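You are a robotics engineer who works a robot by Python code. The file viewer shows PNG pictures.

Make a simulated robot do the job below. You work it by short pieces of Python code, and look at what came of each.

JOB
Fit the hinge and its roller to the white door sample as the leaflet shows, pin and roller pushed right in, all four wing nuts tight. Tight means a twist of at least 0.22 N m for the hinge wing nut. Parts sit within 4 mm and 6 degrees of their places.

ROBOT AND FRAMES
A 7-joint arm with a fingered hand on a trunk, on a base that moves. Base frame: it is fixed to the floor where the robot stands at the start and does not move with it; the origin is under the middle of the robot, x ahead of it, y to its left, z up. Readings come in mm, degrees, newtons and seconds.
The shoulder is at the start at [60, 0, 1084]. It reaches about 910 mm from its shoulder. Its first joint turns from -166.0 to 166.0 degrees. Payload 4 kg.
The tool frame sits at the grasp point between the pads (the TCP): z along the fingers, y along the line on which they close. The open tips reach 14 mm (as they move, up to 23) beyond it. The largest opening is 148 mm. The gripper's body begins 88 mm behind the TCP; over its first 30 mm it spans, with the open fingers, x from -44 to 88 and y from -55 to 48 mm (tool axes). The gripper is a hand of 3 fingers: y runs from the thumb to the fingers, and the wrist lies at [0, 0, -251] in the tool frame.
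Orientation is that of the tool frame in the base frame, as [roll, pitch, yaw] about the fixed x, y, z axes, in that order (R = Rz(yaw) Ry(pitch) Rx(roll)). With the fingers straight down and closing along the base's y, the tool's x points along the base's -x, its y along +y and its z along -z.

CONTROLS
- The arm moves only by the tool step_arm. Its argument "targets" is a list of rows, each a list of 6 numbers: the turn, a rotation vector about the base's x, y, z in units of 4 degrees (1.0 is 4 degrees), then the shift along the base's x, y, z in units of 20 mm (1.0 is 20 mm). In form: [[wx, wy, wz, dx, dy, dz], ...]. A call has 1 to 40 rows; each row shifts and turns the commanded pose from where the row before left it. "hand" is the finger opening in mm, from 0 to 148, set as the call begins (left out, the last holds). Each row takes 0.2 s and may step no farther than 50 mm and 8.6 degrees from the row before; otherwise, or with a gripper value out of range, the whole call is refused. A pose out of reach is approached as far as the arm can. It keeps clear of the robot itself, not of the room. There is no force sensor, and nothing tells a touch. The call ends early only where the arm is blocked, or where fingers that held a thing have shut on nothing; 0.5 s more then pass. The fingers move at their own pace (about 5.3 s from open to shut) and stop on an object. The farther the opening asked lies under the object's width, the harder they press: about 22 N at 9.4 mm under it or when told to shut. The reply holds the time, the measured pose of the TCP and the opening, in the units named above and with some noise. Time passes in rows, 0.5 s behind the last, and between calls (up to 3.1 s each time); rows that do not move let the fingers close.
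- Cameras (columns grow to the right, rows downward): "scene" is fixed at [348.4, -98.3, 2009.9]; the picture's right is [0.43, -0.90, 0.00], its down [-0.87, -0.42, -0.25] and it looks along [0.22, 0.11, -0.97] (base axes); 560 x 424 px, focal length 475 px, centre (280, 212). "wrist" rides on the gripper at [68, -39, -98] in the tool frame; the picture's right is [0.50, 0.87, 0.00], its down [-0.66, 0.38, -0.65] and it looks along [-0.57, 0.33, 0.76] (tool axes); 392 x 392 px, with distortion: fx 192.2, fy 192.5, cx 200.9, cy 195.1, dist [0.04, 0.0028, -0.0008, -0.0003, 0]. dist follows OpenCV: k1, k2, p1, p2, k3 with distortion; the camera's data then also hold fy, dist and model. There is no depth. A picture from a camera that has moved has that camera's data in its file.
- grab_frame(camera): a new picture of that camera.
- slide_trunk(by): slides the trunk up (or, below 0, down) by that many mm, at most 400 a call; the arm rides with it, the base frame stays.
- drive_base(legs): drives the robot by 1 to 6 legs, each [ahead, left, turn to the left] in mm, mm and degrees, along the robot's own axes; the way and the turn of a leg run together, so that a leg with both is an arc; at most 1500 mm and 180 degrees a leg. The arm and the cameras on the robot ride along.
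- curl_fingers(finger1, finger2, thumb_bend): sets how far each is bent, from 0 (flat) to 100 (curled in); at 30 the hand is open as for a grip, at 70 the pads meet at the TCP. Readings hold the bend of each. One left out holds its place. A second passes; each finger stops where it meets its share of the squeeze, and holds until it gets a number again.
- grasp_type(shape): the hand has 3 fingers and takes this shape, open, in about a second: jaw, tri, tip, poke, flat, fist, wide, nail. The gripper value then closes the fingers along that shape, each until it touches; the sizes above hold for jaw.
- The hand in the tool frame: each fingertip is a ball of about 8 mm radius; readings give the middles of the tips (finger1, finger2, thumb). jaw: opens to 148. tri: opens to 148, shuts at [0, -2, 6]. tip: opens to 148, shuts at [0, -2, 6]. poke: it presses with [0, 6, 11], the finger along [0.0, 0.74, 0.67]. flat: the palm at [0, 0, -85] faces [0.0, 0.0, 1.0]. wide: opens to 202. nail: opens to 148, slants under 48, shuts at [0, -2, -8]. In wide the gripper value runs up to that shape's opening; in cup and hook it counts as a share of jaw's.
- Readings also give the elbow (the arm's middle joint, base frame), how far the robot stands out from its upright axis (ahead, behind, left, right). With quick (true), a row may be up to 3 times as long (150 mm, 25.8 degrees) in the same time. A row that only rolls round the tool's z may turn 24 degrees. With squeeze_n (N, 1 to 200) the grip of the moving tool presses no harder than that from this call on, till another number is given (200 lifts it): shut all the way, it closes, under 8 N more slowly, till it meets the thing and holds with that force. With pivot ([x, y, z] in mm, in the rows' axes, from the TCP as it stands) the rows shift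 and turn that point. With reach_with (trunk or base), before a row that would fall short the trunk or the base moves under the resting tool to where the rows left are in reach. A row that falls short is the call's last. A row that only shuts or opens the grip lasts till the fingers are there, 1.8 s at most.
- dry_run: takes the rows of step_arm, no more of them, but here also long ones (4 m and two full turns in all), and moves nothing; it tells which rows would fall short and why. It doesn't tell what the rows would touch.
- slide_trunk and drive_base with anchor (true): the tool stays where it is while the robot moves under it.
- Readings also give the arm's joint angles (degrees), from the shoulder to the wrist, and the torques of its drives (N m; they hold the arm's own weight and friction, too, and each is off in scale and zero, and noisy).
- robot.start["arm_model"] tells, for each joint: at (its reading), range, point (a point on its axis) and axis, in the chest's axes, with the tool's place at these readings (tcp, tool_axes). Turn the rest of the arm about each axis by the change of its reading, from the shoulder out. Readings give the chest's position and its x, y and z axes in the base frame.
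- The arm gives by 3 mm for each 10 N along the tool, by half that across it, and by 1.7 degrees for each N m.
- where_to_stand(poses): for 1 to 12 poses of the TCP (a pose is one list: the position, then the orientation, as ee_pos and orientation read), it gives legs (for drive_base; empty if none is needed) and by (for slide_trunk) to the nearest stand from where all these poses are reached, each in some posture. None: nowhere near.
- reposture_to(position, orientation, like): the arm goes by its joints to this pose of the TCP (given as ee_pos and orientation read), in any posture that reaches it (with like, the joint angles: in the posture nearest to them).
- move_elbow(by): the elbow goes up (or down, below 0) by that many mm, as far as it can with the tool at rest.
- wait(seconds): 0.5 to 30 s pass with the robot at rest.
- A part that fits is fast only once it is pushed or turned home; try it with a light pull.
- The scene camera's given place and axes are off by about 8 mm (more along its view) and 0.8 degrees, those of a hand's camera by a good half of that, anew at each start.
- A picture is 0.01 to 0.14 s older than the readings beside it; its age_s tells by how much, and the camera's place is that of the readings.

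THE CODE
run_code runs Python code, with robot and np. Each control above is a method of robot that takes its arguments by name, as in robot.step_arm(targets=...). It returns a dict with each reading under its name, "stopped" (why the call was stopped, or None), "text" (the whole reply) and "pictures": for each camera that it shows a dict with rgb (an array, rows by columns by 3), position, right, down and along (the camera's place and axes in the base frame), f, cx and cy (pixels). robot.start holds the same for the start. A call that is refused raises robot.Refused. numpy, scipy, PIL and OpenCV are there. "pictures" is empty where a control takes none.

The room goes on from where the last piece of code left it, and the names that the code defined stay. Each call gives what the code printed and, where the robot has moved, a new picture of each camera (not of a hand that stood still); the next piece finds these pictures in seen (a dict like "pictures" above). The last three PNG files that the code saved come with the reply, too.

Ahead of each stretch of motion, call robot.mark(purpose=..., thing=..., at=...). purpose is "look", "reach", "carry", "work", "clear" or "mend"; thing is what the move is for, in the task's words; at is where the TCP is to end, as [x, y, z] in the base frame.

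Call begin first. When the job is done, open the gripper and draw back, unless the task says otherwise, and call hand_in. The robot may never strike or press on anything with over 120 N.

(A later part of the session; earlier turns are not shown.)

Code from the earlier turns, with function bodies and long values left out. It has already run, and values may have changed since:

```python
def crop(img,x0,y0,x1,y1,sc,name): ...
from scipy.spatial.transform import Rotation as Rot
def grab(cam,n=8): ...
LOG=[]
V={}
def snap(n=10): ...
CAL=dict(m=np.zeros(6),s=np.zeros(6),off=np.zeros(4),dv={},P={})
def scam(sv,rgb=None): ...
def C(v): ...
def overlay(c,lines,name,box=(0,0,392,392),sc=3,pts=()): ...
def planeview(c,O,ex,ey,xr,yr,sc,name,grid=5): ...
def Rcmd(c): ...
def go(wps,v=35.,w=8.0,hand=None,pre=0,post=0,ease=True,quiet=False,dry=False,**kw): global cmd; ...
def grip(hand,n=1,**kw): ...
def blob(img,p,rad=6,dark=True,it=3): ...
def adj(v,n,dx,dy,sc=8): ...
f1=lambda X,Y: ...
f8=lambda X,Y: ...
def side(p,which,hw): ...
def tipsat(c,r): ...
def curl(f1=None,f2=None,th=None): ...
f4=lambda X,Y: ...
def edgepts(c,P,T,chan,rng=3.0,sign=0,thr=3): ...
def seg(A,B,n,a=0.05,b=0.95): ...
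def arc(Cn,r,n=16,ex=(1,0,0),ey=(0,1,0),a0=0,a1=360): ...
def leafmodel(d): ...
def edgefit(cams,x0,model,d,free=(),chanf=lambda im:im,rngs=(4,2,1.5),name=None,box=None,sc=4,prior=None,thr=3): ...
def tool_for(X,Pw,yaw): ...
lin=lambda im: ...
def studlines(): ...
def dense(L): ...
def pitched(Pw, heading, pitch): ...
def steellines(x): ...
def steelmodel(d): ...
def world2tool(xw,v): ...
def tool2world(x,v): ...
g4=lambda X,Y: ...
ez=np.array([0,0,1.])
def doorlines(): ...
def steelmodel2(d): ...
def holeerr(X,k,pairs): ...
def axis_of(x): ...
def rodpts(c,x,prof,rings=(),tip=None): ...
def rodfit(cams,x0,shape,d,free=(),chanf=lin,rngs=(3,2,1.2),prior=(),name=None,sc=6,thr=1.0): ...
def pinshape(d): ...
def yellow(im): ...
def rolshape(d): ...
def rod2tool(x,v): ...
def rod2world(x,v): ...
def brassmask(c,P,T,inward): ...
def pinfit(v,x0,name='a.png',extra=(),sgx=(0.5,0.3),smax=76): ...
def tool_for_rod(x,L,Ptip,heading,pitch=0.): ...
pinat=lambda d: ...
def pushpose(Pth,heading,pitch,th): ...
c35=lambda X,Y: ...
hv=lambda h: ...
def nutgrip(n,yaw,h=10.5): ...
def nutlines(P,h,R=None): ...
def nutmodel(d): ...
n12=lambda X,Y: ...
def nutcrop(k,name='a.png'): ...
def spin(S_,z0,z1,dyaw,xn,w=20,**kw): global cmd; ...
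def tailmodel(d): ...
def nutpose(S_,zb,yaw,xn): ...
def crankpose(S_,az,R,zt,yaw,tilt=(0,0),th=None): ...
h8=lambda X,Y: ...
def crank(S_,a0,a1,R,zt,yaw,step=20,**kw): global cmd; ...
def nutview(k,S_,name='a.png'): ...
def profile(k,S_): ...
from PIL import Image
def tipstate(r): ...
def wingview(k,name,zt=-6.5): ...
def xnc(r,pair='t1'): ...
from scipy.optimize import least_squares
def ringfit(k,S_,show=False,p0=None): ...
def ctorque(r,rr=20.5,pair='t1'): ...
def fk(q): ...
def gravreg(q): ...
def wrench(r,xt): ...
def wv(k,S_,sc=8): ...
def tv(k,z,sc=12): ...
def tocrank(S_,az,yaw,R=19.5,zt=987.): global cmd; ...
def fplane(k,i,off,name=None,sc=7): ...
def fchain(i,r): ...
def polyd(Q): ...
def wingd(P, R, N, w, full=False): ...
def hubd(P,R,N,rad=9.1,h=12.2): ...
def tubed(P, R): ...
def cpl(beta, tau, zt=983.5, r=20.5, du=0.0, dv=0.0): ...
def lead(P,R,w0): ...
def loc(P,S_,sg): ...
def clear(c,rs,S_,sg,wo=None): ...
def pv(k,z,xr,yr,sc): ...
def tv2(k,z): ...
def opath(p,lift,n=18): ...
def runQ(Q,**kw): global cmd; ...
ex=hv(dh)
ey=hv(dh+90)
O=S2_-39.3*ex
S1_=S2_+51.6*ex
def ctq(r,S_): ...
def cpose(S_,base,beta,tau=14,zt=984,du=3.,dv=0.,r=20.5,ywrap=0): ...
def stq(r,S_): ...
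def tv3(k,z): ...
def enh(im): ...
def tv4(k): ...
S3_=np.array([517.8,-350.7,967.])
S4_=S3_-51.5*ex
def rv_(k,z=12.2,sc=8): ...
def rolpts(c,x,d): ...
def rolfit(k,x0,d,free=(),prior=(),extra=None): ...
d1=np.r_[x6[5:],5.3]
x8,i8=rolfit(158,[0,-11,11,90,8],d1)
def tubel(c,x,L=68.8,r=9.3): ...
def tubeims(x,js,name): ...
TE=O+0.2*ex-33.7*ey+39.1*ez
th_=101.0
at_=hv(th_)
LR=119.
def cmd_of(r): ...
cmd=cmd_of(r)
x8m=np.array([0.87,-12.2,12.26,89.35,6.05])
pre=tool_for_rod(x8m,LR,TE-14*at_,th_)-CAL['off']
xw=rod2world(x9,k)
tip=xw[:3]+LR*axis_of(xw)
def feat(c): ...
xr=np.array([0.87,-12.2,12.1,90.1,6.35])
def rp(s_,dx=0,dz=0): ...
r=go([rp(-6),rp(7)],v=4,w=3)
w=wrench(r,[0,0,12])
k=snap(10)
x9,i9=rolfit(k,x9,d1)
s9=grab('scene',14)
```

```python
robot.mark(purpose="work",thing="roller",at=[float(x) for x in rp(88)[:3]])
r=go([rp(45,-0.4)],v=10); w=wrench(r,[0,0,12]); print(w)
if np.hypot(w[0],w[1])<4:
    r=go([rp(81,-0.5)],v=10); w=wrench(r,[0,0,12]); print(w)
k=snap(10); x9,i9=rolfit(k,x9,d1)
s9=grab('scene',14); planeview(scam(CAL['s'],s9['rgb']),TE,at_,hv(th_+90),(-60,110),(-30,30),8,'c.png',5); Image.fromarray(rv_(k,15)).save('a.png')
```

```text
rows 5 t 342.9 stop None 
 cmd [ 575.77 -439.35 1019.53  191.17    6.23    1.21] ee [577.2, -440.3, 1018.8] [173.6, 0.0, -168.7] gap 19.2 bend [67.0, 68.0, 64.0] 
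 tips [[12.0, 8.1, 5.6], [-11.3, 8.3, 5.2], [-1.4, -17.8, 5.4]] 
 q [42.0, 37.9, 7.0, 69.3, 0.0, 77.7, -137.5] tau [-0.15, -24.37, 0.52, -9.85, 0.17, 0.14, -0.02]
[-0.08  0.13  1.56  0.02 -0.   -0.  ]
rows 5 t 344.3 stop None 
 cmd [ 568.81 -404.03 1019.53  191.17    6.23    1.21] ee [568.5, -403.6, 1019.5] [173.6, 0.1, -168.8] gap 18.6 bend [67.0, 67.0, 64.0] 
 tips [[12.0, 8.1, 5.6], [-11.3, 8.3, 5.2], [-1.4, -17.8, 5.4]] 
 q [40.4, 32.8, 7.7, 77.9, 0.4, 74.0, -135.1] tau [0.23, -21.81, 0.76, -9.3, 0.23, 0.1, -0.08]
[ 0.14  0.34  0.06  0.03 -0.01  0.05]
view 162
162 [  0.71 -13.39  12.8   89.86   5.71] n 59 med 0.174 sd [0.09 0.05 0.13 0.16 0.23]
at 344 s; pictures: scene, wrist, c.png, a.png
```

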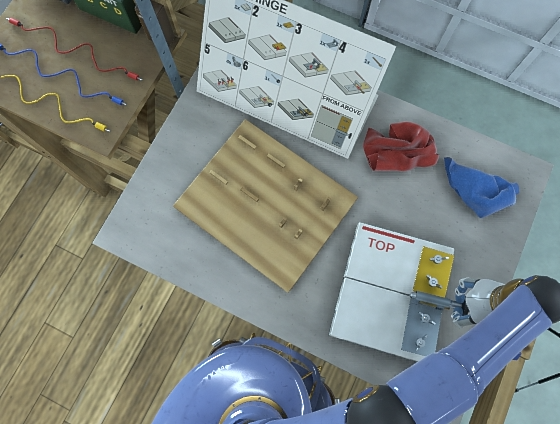

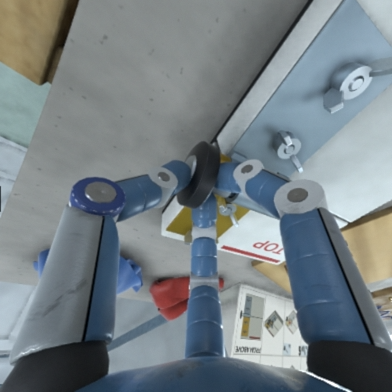

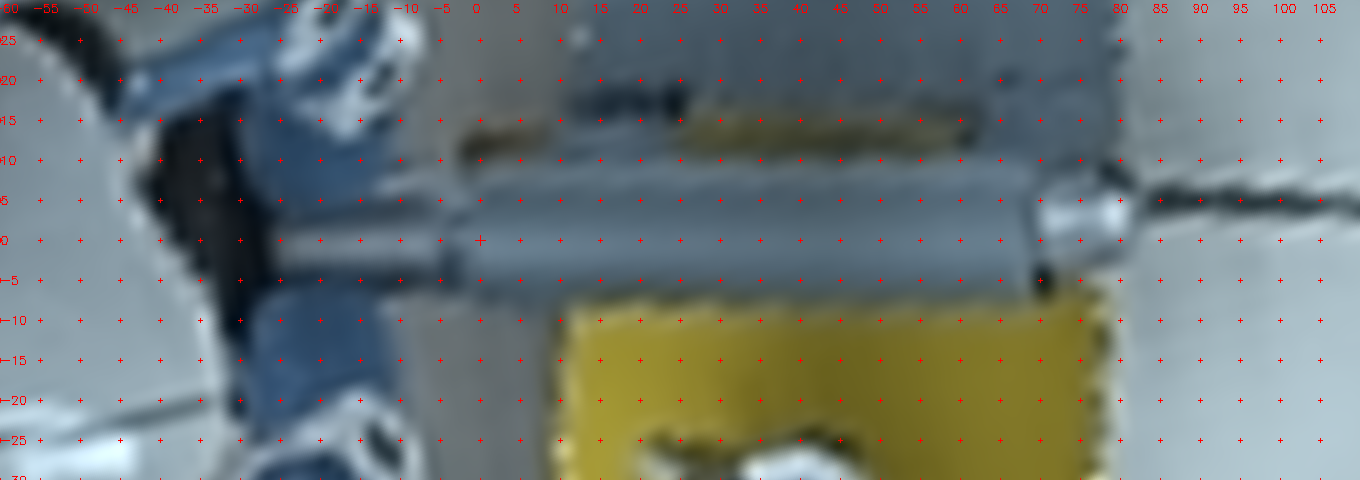

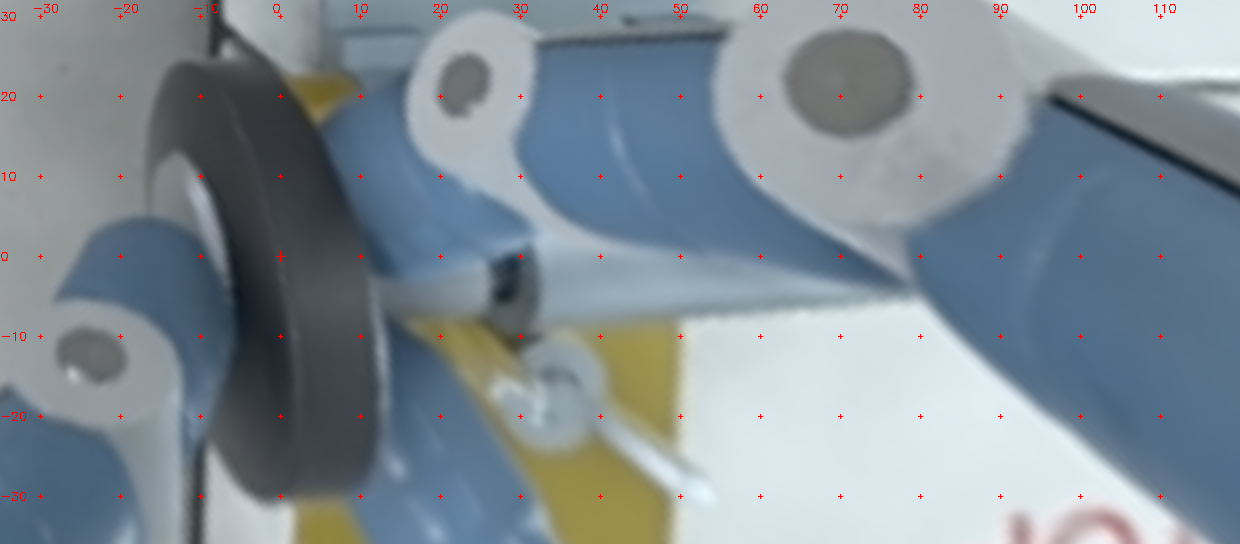

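```python
s_=91; r=go([rp(s_,-0.5)],v=4); w=wrench(r,[0,0,12]); print(s_,w); ks=[snap(10)]
while w[:3]@at_<10.5 and s_<99:
    s_+=min(5,(12.5-w[:3]@at_)/1.4); r=go([rp(s_,-0.5)],v=4); w=wrench(r,[0,0,12]); print(s_,w); ks.append(snap(10))
s10=grab('scene',14); planeview(scam(CAL['s'],s10['rgb']),TE,at_,hv(th_+90),(-60,110),(-30,30),8,'c.png',5); Image.fromarray(np.vstack([rv_(j,15) for j in (ks[0],ks[-1])])).save('a.png')
```

```text
rows 3 t 345.3 stop None 
 cmd [ 566.9  -394.22 1019.53  191.17    6.23    1.21] ee [566.8, -397.8, 1020.1] [174.0, 0.2, -169.0] gap 18.9 bend [68.0, 68.0, 64.0] 
 tips [[11.2, 6.0, 5.5], [-11.6, 4.8, 5.4], [-0.2, -19.1, 6.1]] 
 q [40.0, 31.4, 7.8, 80.0, 0.3, 72.9, -134.4] tau [-4.46, -21.52, 2.98, -4.85, 1.84, 1.36, 0.0]
91 [-0.91  9.02 -4.42  0.   -0.03 -0.03]
view 163
rows 1 t 345.8 stop None 
 cmd [ 566.42 -391.78 1019.53  191.17    6.23    1.21] ee [567.0, -396.9, 1020.0] [174.1, 0.2, -169.0] gap 19.1 bend [68.0, 68.0, 63.0] 
 tips [[11.2, 6.0, 5.5], [-11.1, 6.4, 5.4], [-0.2, -19.1, 6.1]] 
 q [39.9, 31.3, 7.8, 80.2, 0.2, 72.8, -134.2] tau [-6.36, -21.31, 4.26, -4.14, 2.59, 1.7, 0.0]
93.48248068490925 [-0.39 12.31 -4.84 -0.   -0.03 -0.03]
view 164
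at 346 s; pictures: scene, wrist, c.png, a.png
```

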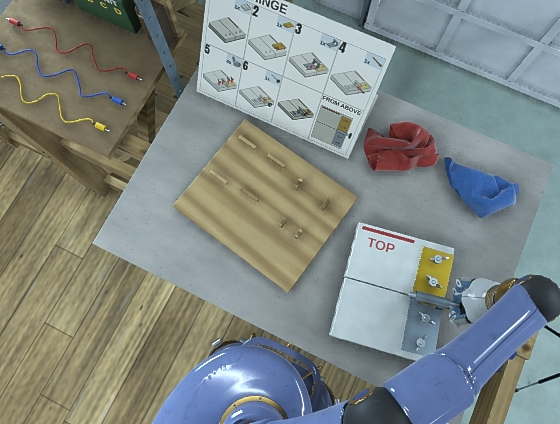

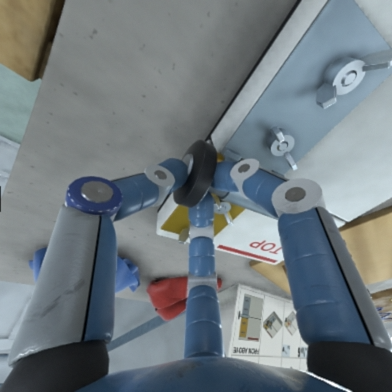

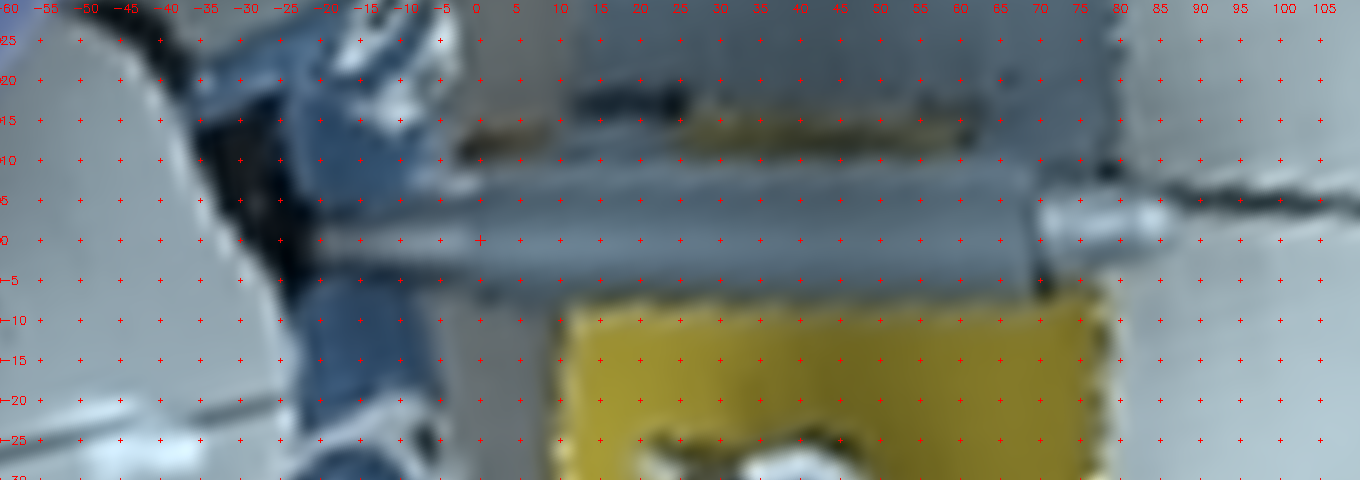

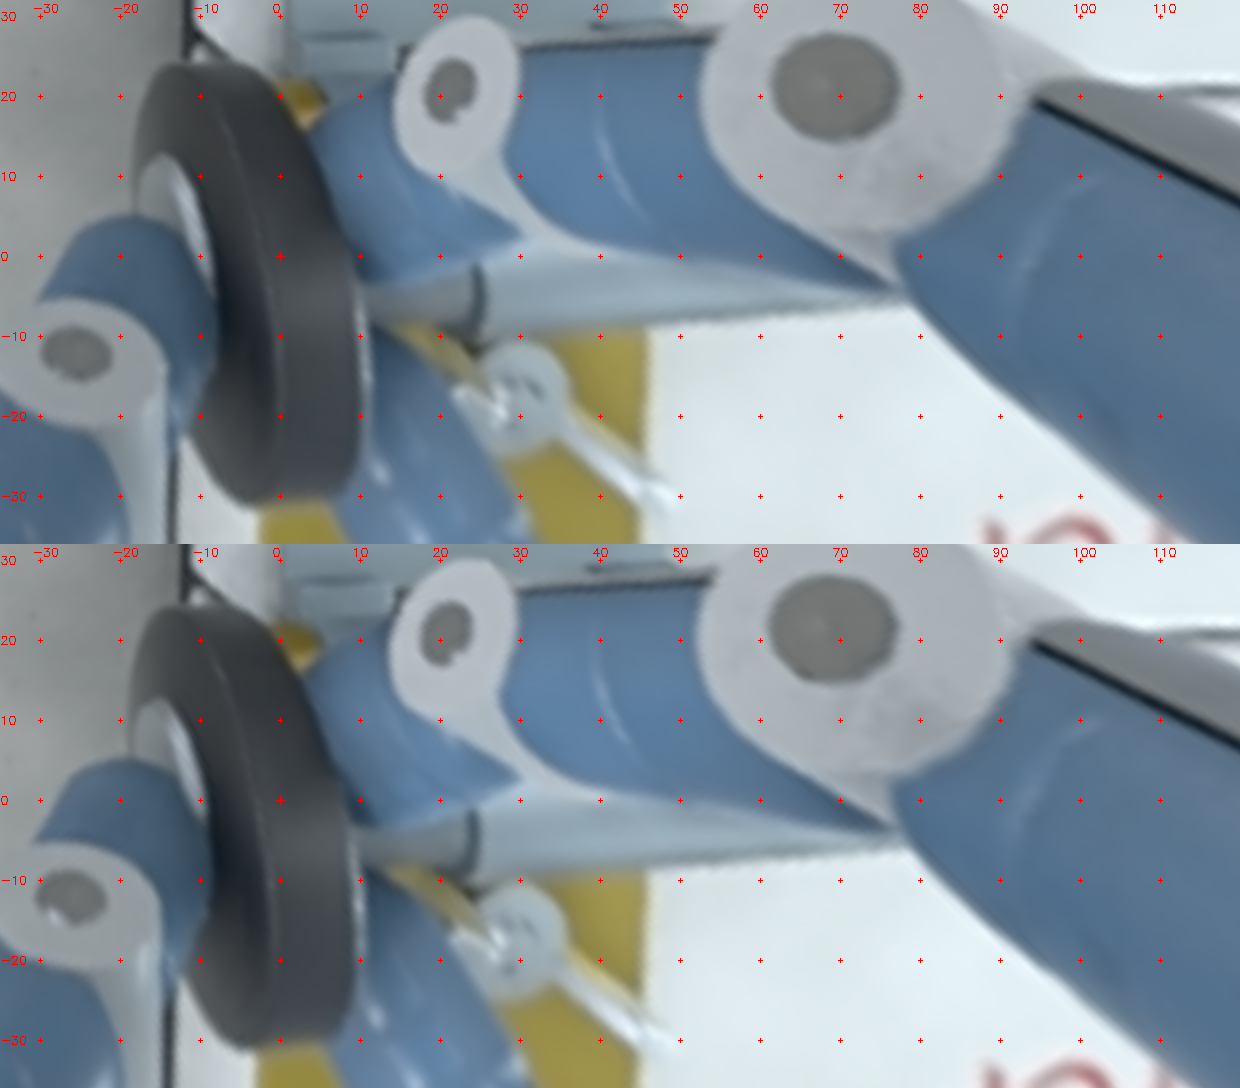

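```python
r=go([rp(83.5,-0.5,0.5)],v=4); w=wrench(r,[0,0,12]); print(w); k=snap(10)
Image.fromarray(np.vstack([rv_(j,15) for j in (ks[-1],k)])).save('a.png')
```

```text
rows 3 t 346.7 stop None 
 cmd [ 568.33 -401.58 1020.03  191.17    6.23    1.21] ee [568.3, -399.8, 1019.6] [173.6, 0.0, -168.8] gap 18.9 bend [67.0, 68.0, 64.0] 
 tips [[12.1, 6.3, 5.2], [-10.7, 6.8, 5.3], [-0.3, -18.1, 5.2]] 
 q [40.3, 32.5, 7.8, 78.4, 0.4, 73.9, -134.9] tau [0.79, -21.79, 0.28, -9.21, -0.06, -0.05, -0.04]
[-0.07 -0.83 -0.47  0.02 -0.01  0.02]
view 165
at 347 s; pictures: scene, wrist, a.png
```

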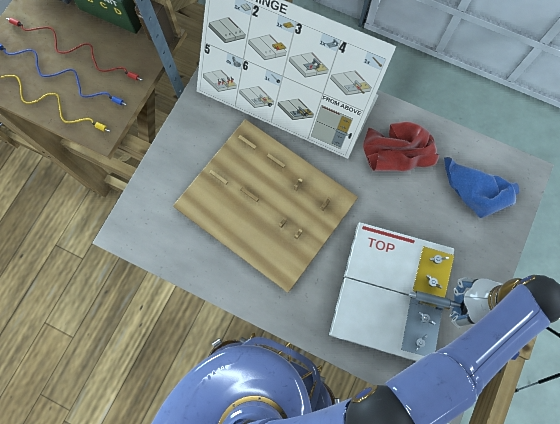

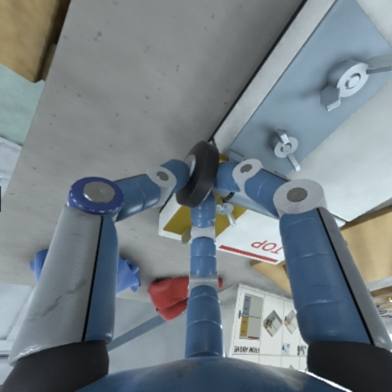

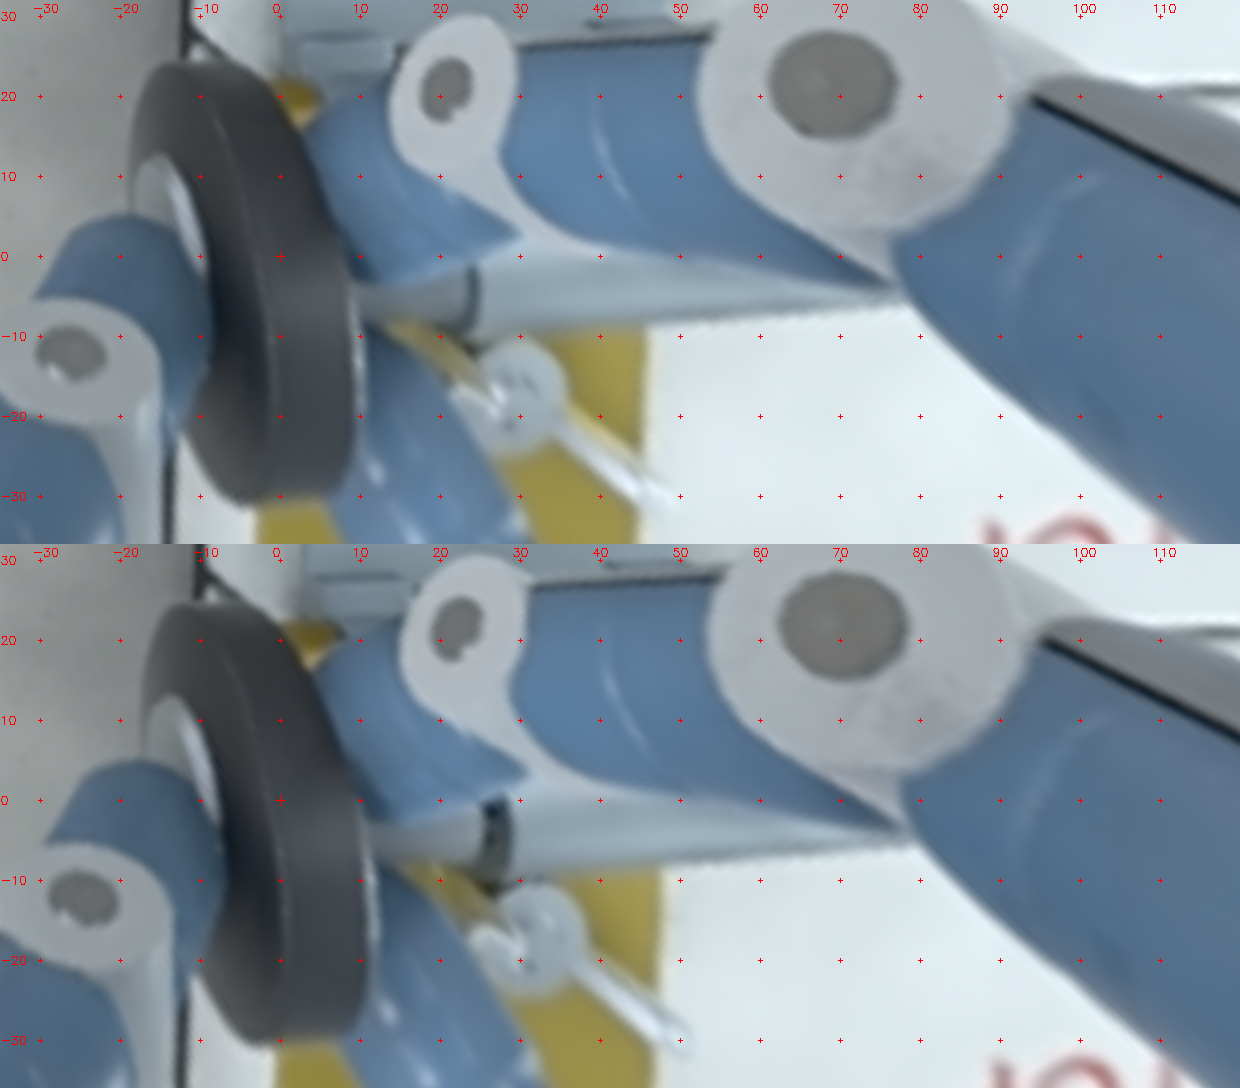

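```python
r=go([rp(94.5,-0.5)],v=4); w=wrench(r,[0,0,12]); print(w); k1=snap(8)
a=rp(88,-0.5,1); b=rp(87,-0.5,42)
robot.mark(purpose="clear",thing="roller",at=[float(x) for x in b[:3]])
r=grip(42); print(wrench(r,[0,0,12]))
r=go([a,b],v=10); k=snap(14)
Image.fromarray(rv_(k1,15)).save('a.png'); crop(V[k]['rgb'],150,90,330,240,7,'b.png')
```

```text
rows 4 t 347.8 stop None 
 cmd [ 566.23 -390.78 1019.53  191.17    6.23    1.21] ee [567.8, -395.9, 1020.0] [174.1, 0.1, -169.0] gap 19.5 bend [68.0, 68.0, 63.0] 
 tips [[12.4, 4.6, 4.7], [-11.2, 5.4, 4.4], [0.0, -18.9, 5.7]] 
 q [39.8, 31.3, 7.8, 80.2, 0.1, 72.7, -134.1] tau [-7.1, -19.76, 4.5, -3.06, 2.78, 1.73, 0.0]
[-0.17 13.32 -7.99 -0.   -0.03 -0.03]
view 166
rows 1 t 349.3 stop None 
 cmd [ 566.23 -390.78 1019.53  191.17    6.23    1.21] ee [566.6, -390.5, 1018.8] [173.6, 0.0, -168.8] gap 43.2 bend [59.0, 59.0, 58.0] 
 tips [[24.4, 13.8, 6.6], [-24.5, 13.4, 5.3], [1.0, -29.8, 6.0]] 
 q [39.8, 31.3, 8.0, 80.6, 0.5, 72.8, -134.1] tau [0.2, -21.59, 0.51, -9.33, 0.14, 0.07, -0.05]
[ 0.02 -0.04  0.34  0.02 -0.01  0.03]
rows 6 t 350.9 stop None 
 cmd [ 567.66 -398.14 1061.53  191.17    6.23    1.21] ee [567.9, -396.7, 1061.8] [173.7, 0.0, -168.8] gap 42.4 bend [59.0, 59.0, 59.0] 
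 tips [[24.8, 14.5, 6.0], [-24.5, 13.4, 5.3], [0.7, -29.2, 5.5]] 
 q [40.1, 30.4, 8.1, 74.3, 0.5, 80.0, -134.2] tau [0.17, -21.63, 0.44, -9.53, 0.14, 0.11, -0.05]
view 167
at 351 s; pictures: scene, wrist, a.png, b.png
```

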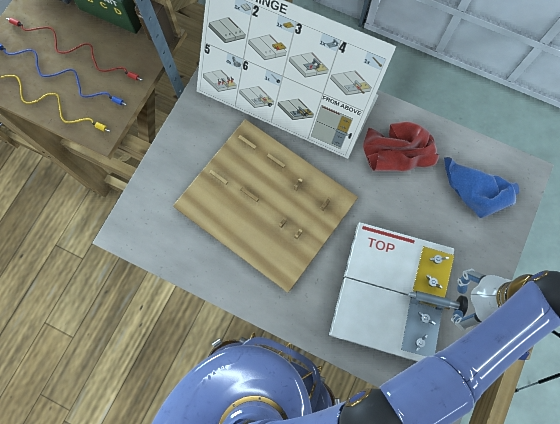

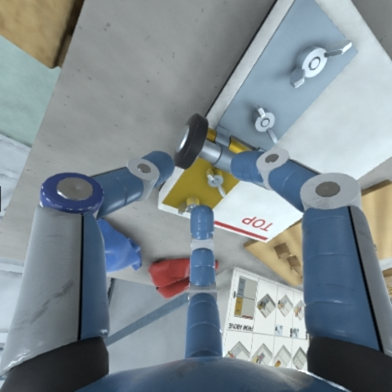

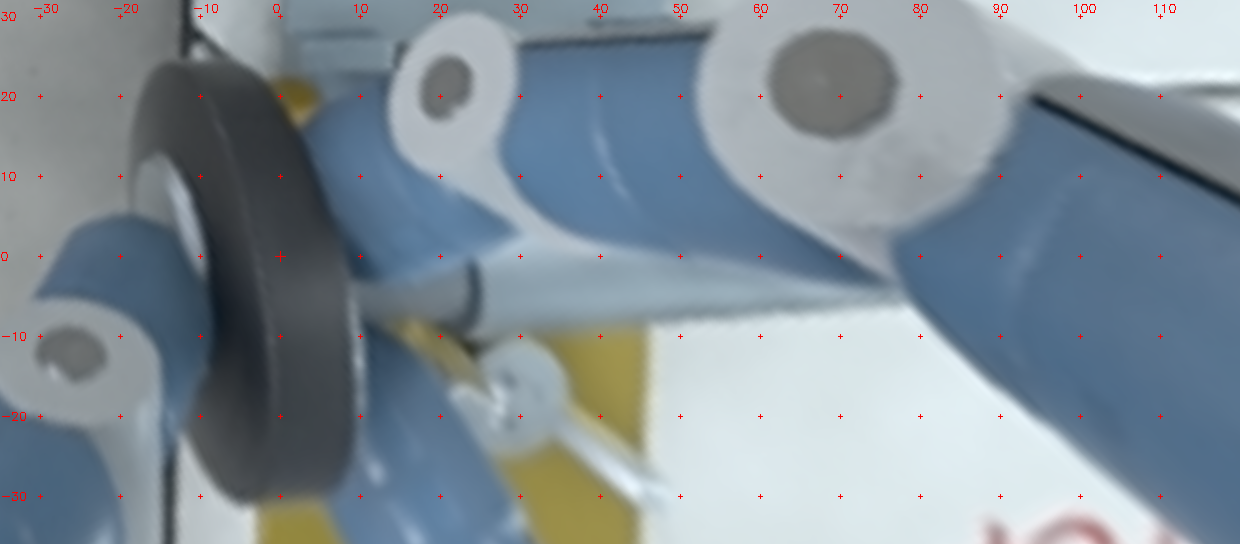

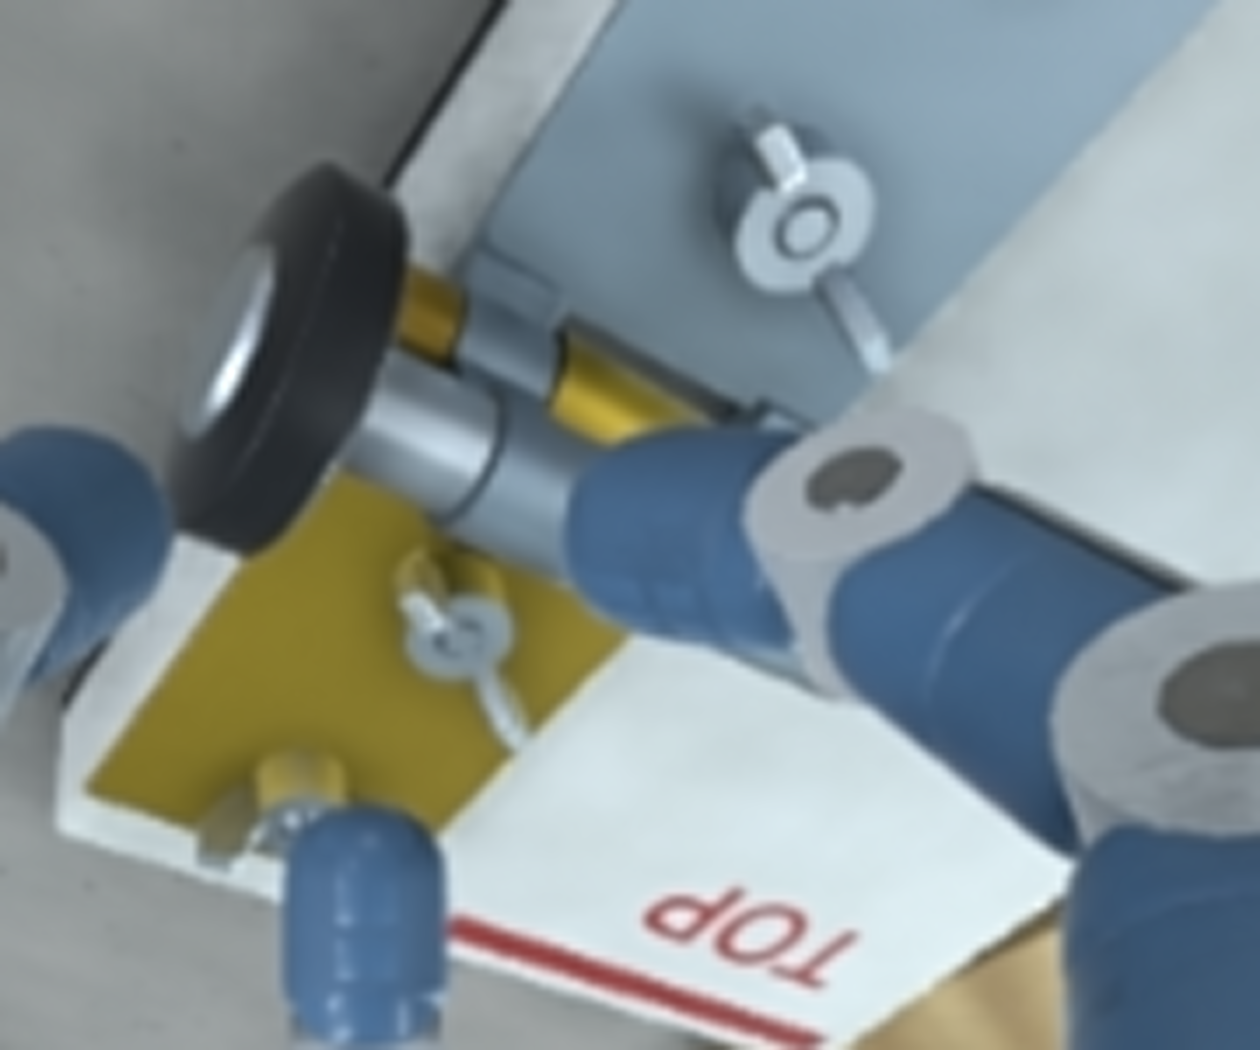

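```python
e=np.array([470,-250,1170,180,0,0.])
robot.mark(purpose="clear",thing="hinge and roller",at=[float(x) for x in e[:3]])
r=go([[560,-385,1110,190,5,1],e],v=30,w=6,hand=100); k=snap(12)
sf=grab('scene',14); crop(sf['rgb'],280,0,480,380,4,'a.png')
planeview(scam(CAL['s'],sf['rgb']),O+ez*17,ex,ey,(-135,135),(-90,70),5,'b.png',10)
crop(V[155]['rgb'],150,220,310,350,8,'c.png')
```

```text
rows 9 t 353.2 stop None 
 cmd [ 470. -250. 1170.  180.    0.    0.] ee [469.5, -249.2, 1172.2] [-179.9, 0.1, 179.9] gap 97.7 bend [43.0, 43.0, 44.0] 
 tips [[49.8, 29.1, 6.5], [-50.4, 28.8, 5.7], [0.2, -58.0, 5.6]] 
 q [31.9, -2.7, 10.7, 99.0, 0.3, 83.4, -111.2] tau [0.42, -10.3, -0.16, -9.66, 0.12, 0.05, -0.07]
view 168
at 353 s; pictures: scene, wrist, a.png, b.png, c.png
```

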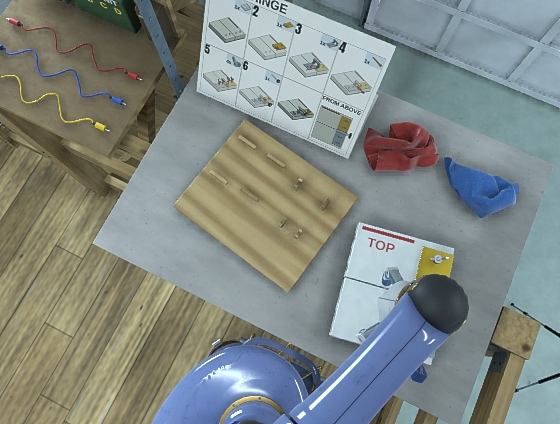

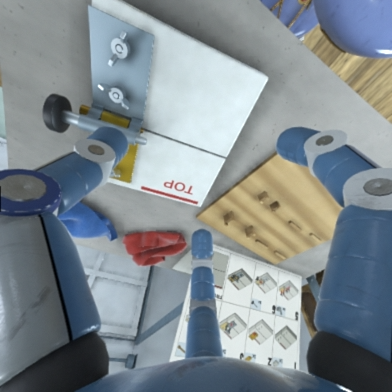

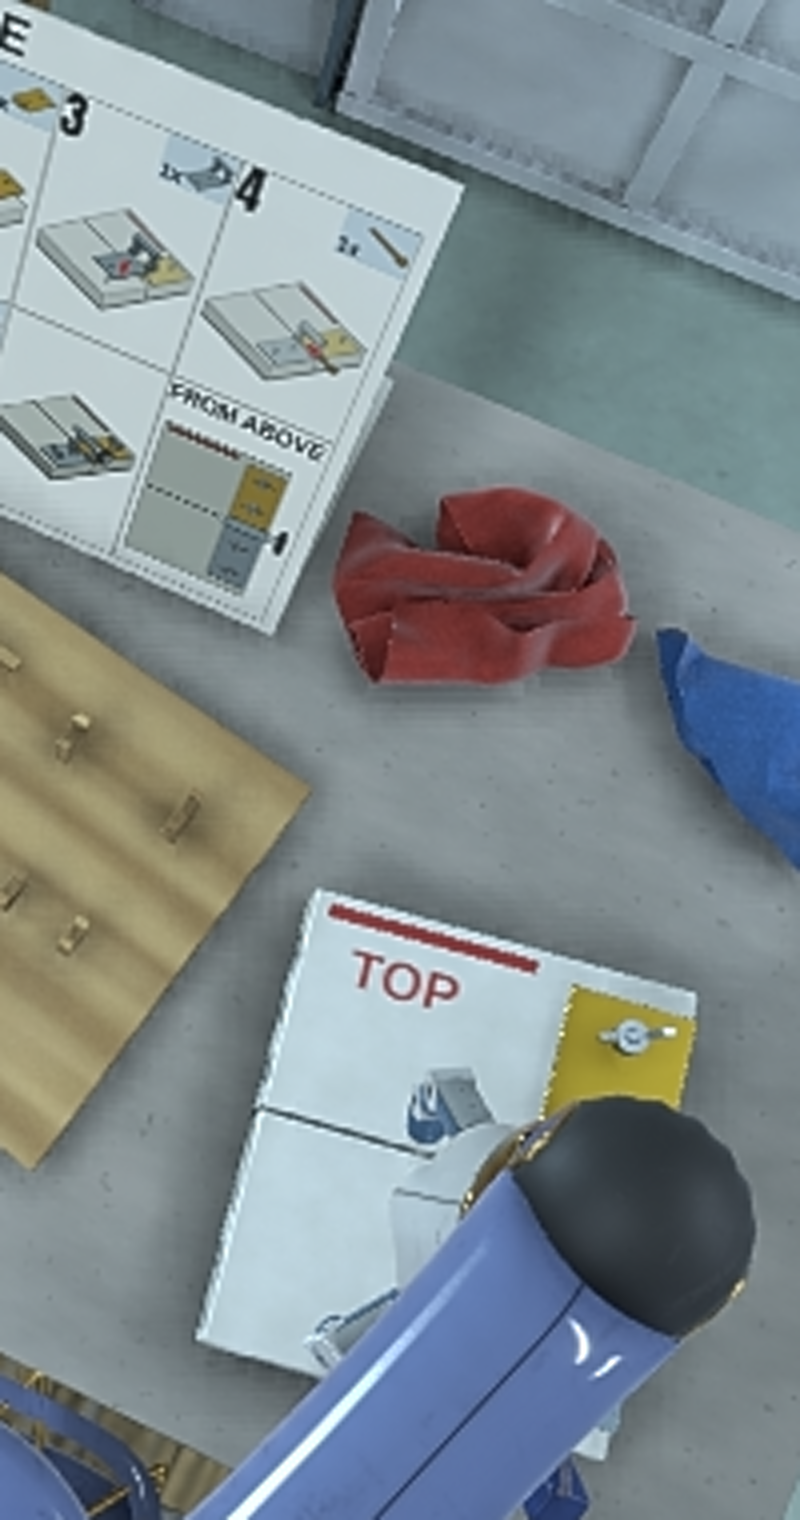

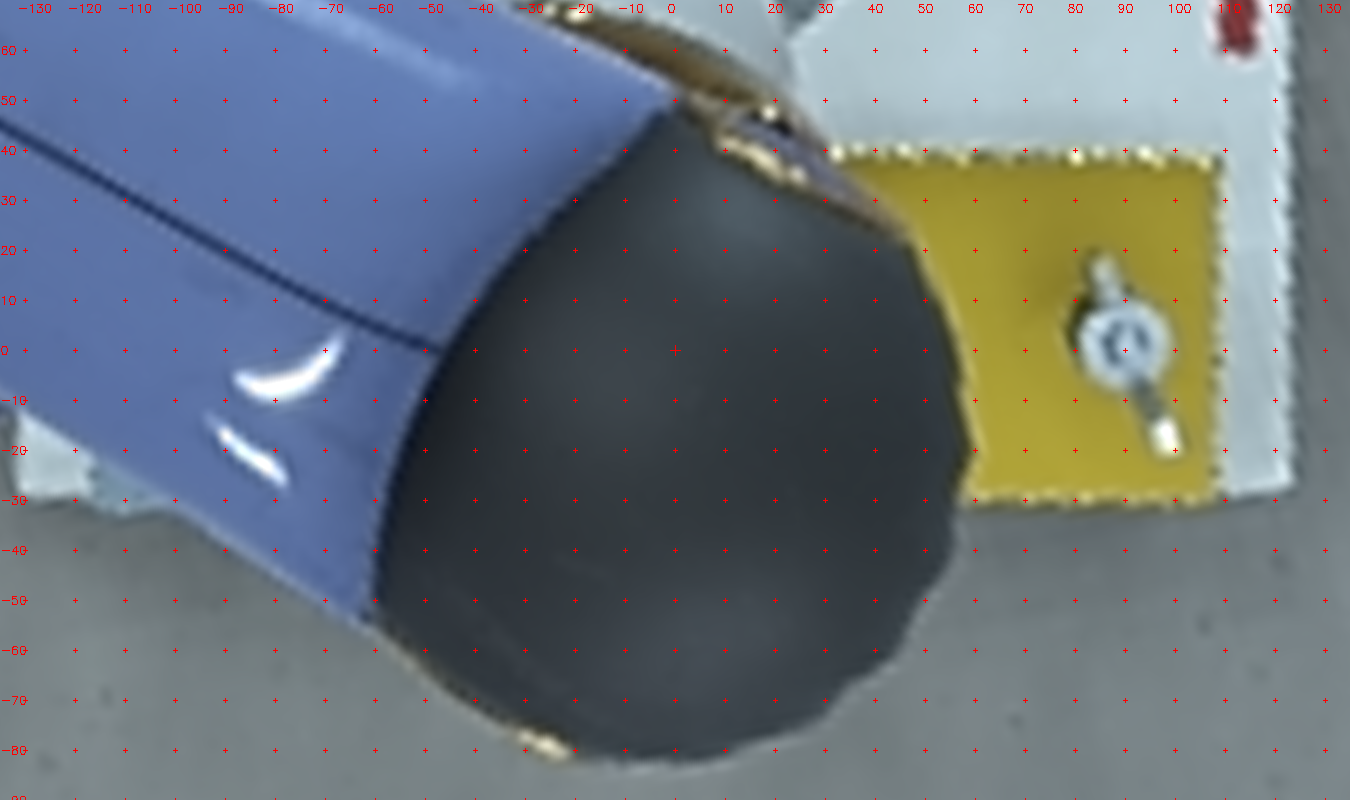

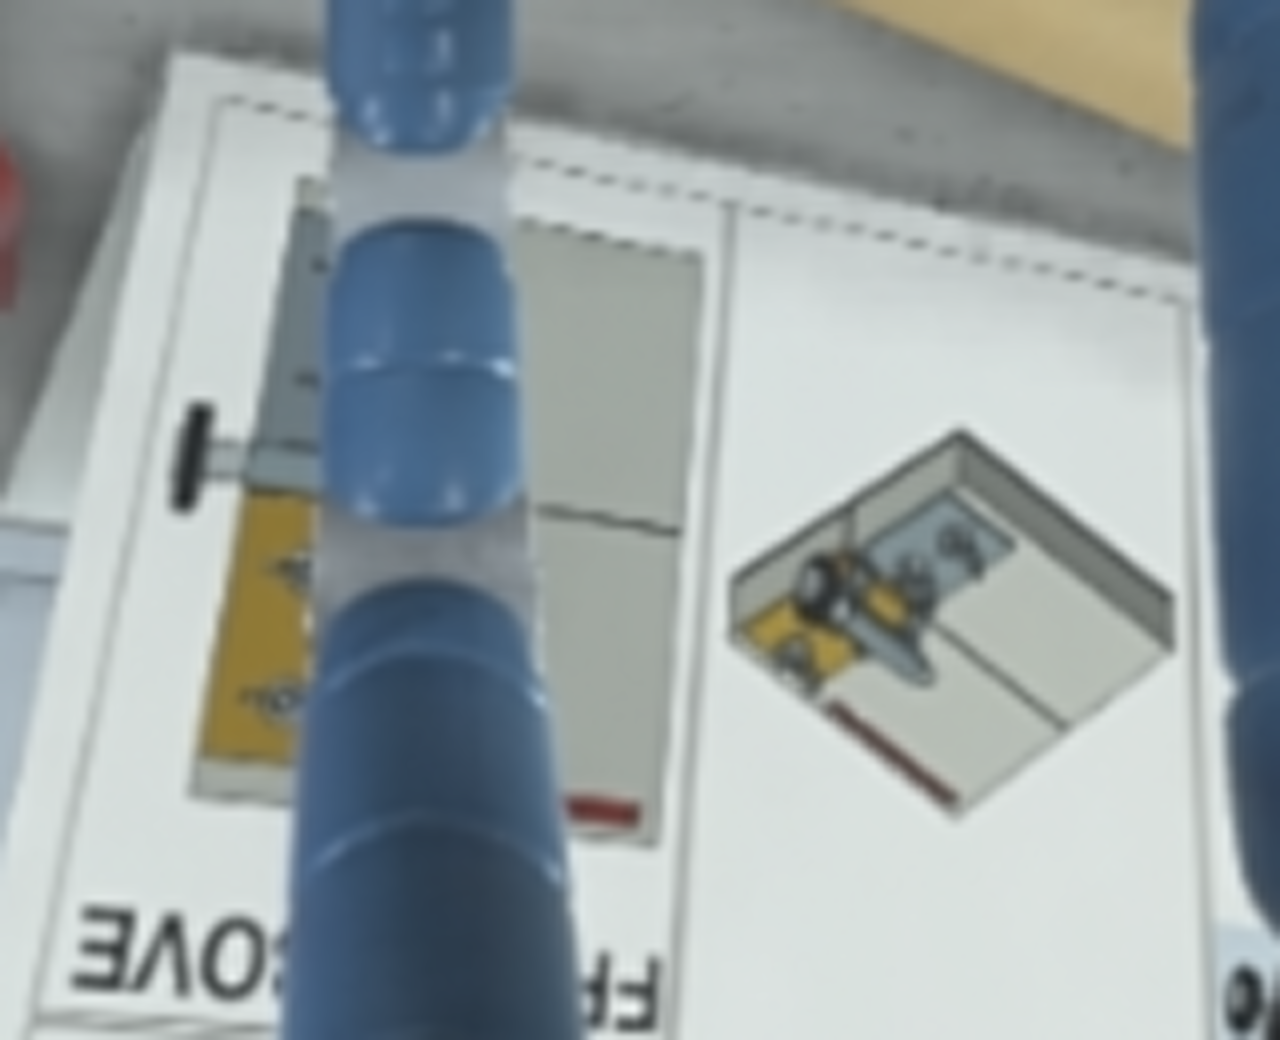

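```python
k=snap(16); nn=hv(th_+90)
Image.fromarray(np.vstack([planeview(C(j),TE+dz*ez,at_,nn,(-45,100),(-14,18),9,None,5) for j,dz in ((k,0),(k,-29.7),(167,-29.7),(154,-29.7))])).save('a.png')
planeview(C(k),O+ez*26,ex,ey,(-135,135),(-90,70),5,'b.png',10);
```

```text
view 169
at 353 s; pictures: a.png, b.png
```

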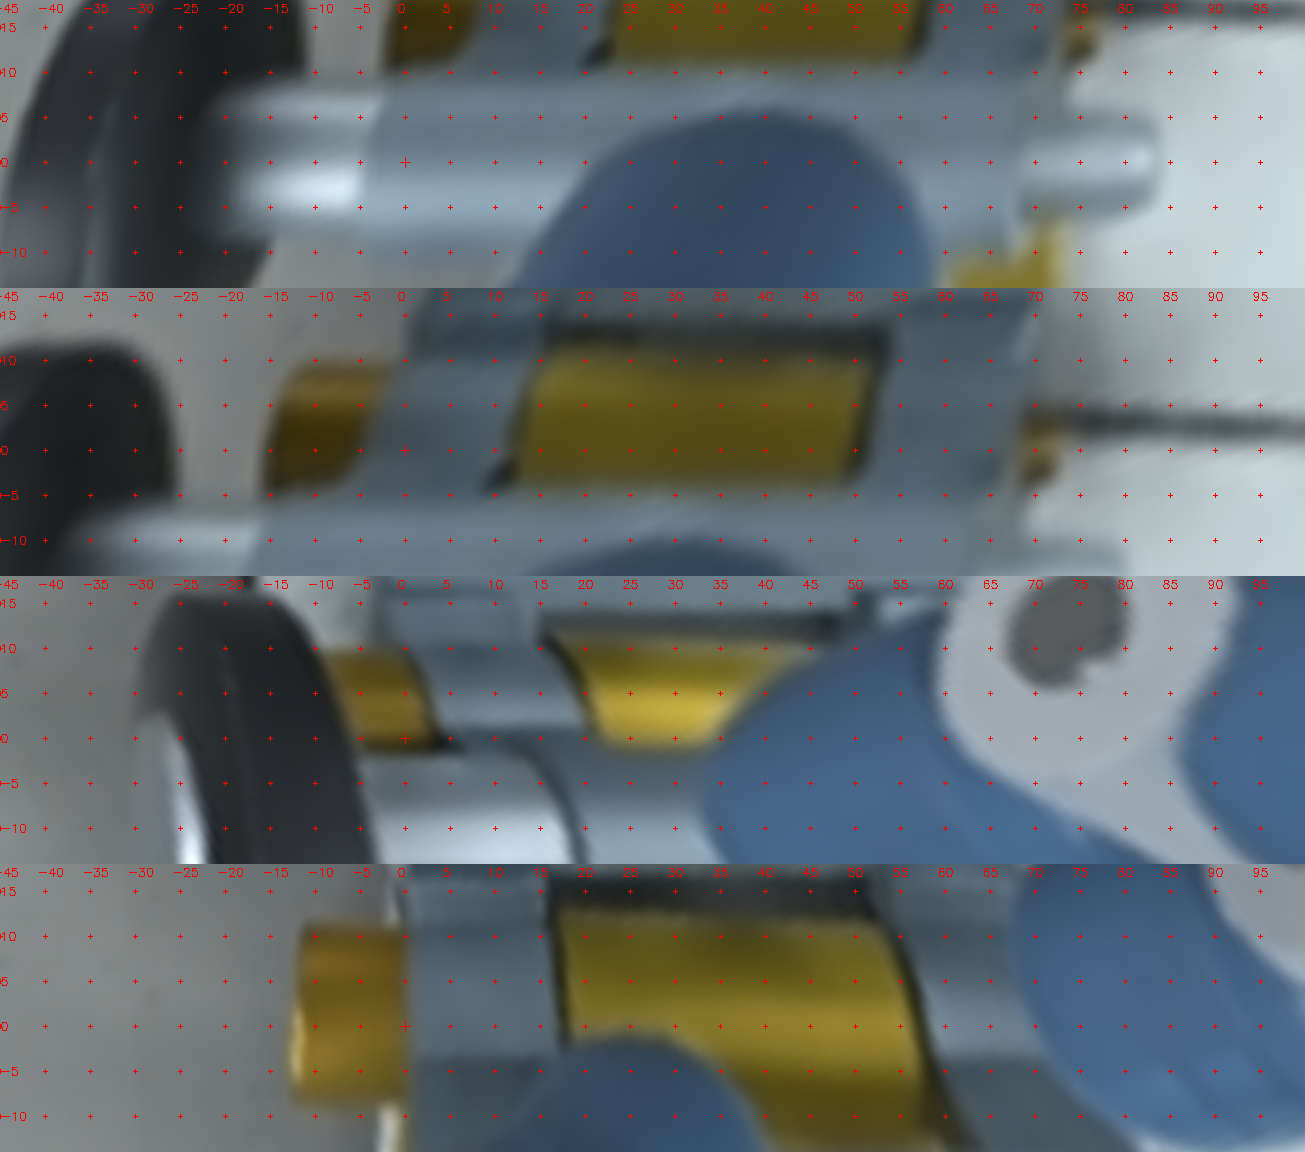

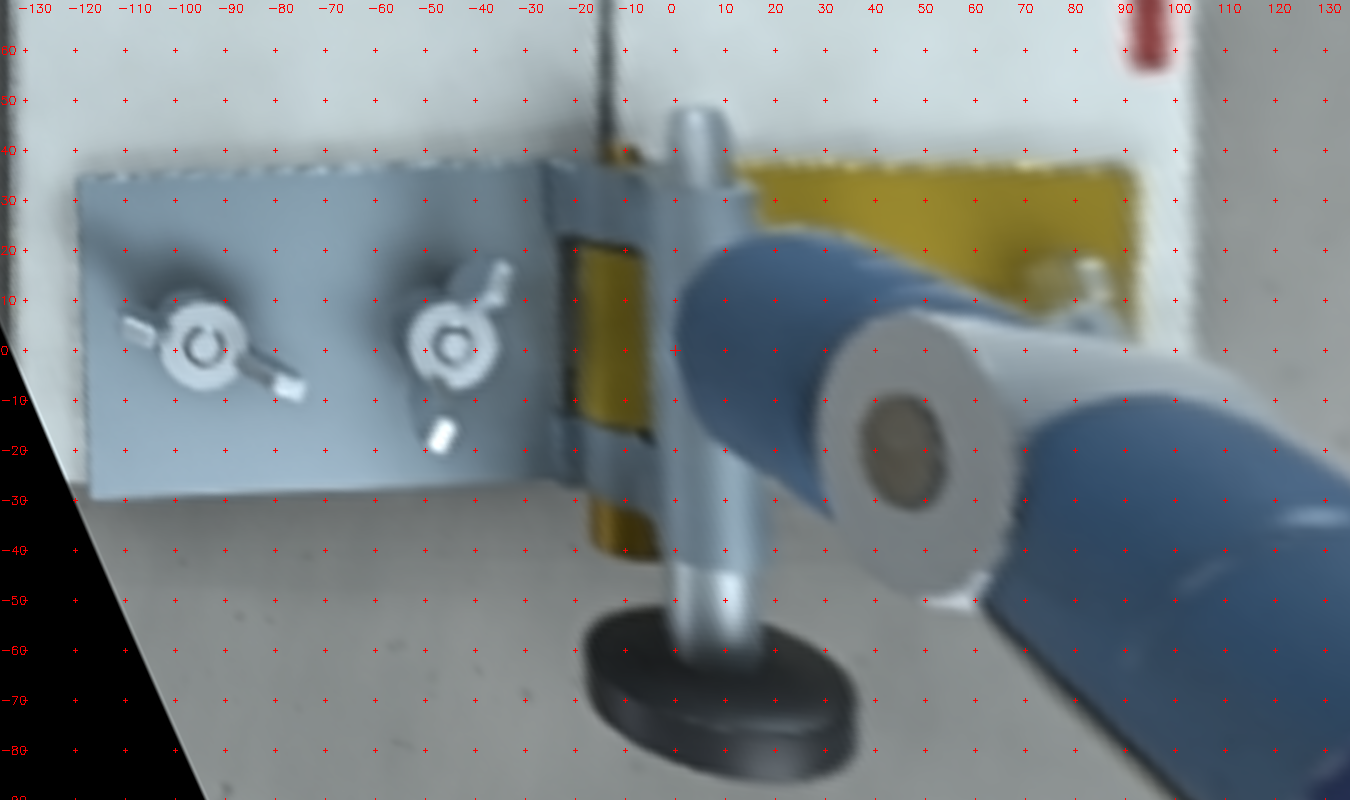

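Request:
hand_in()

```text
Handed in.
```

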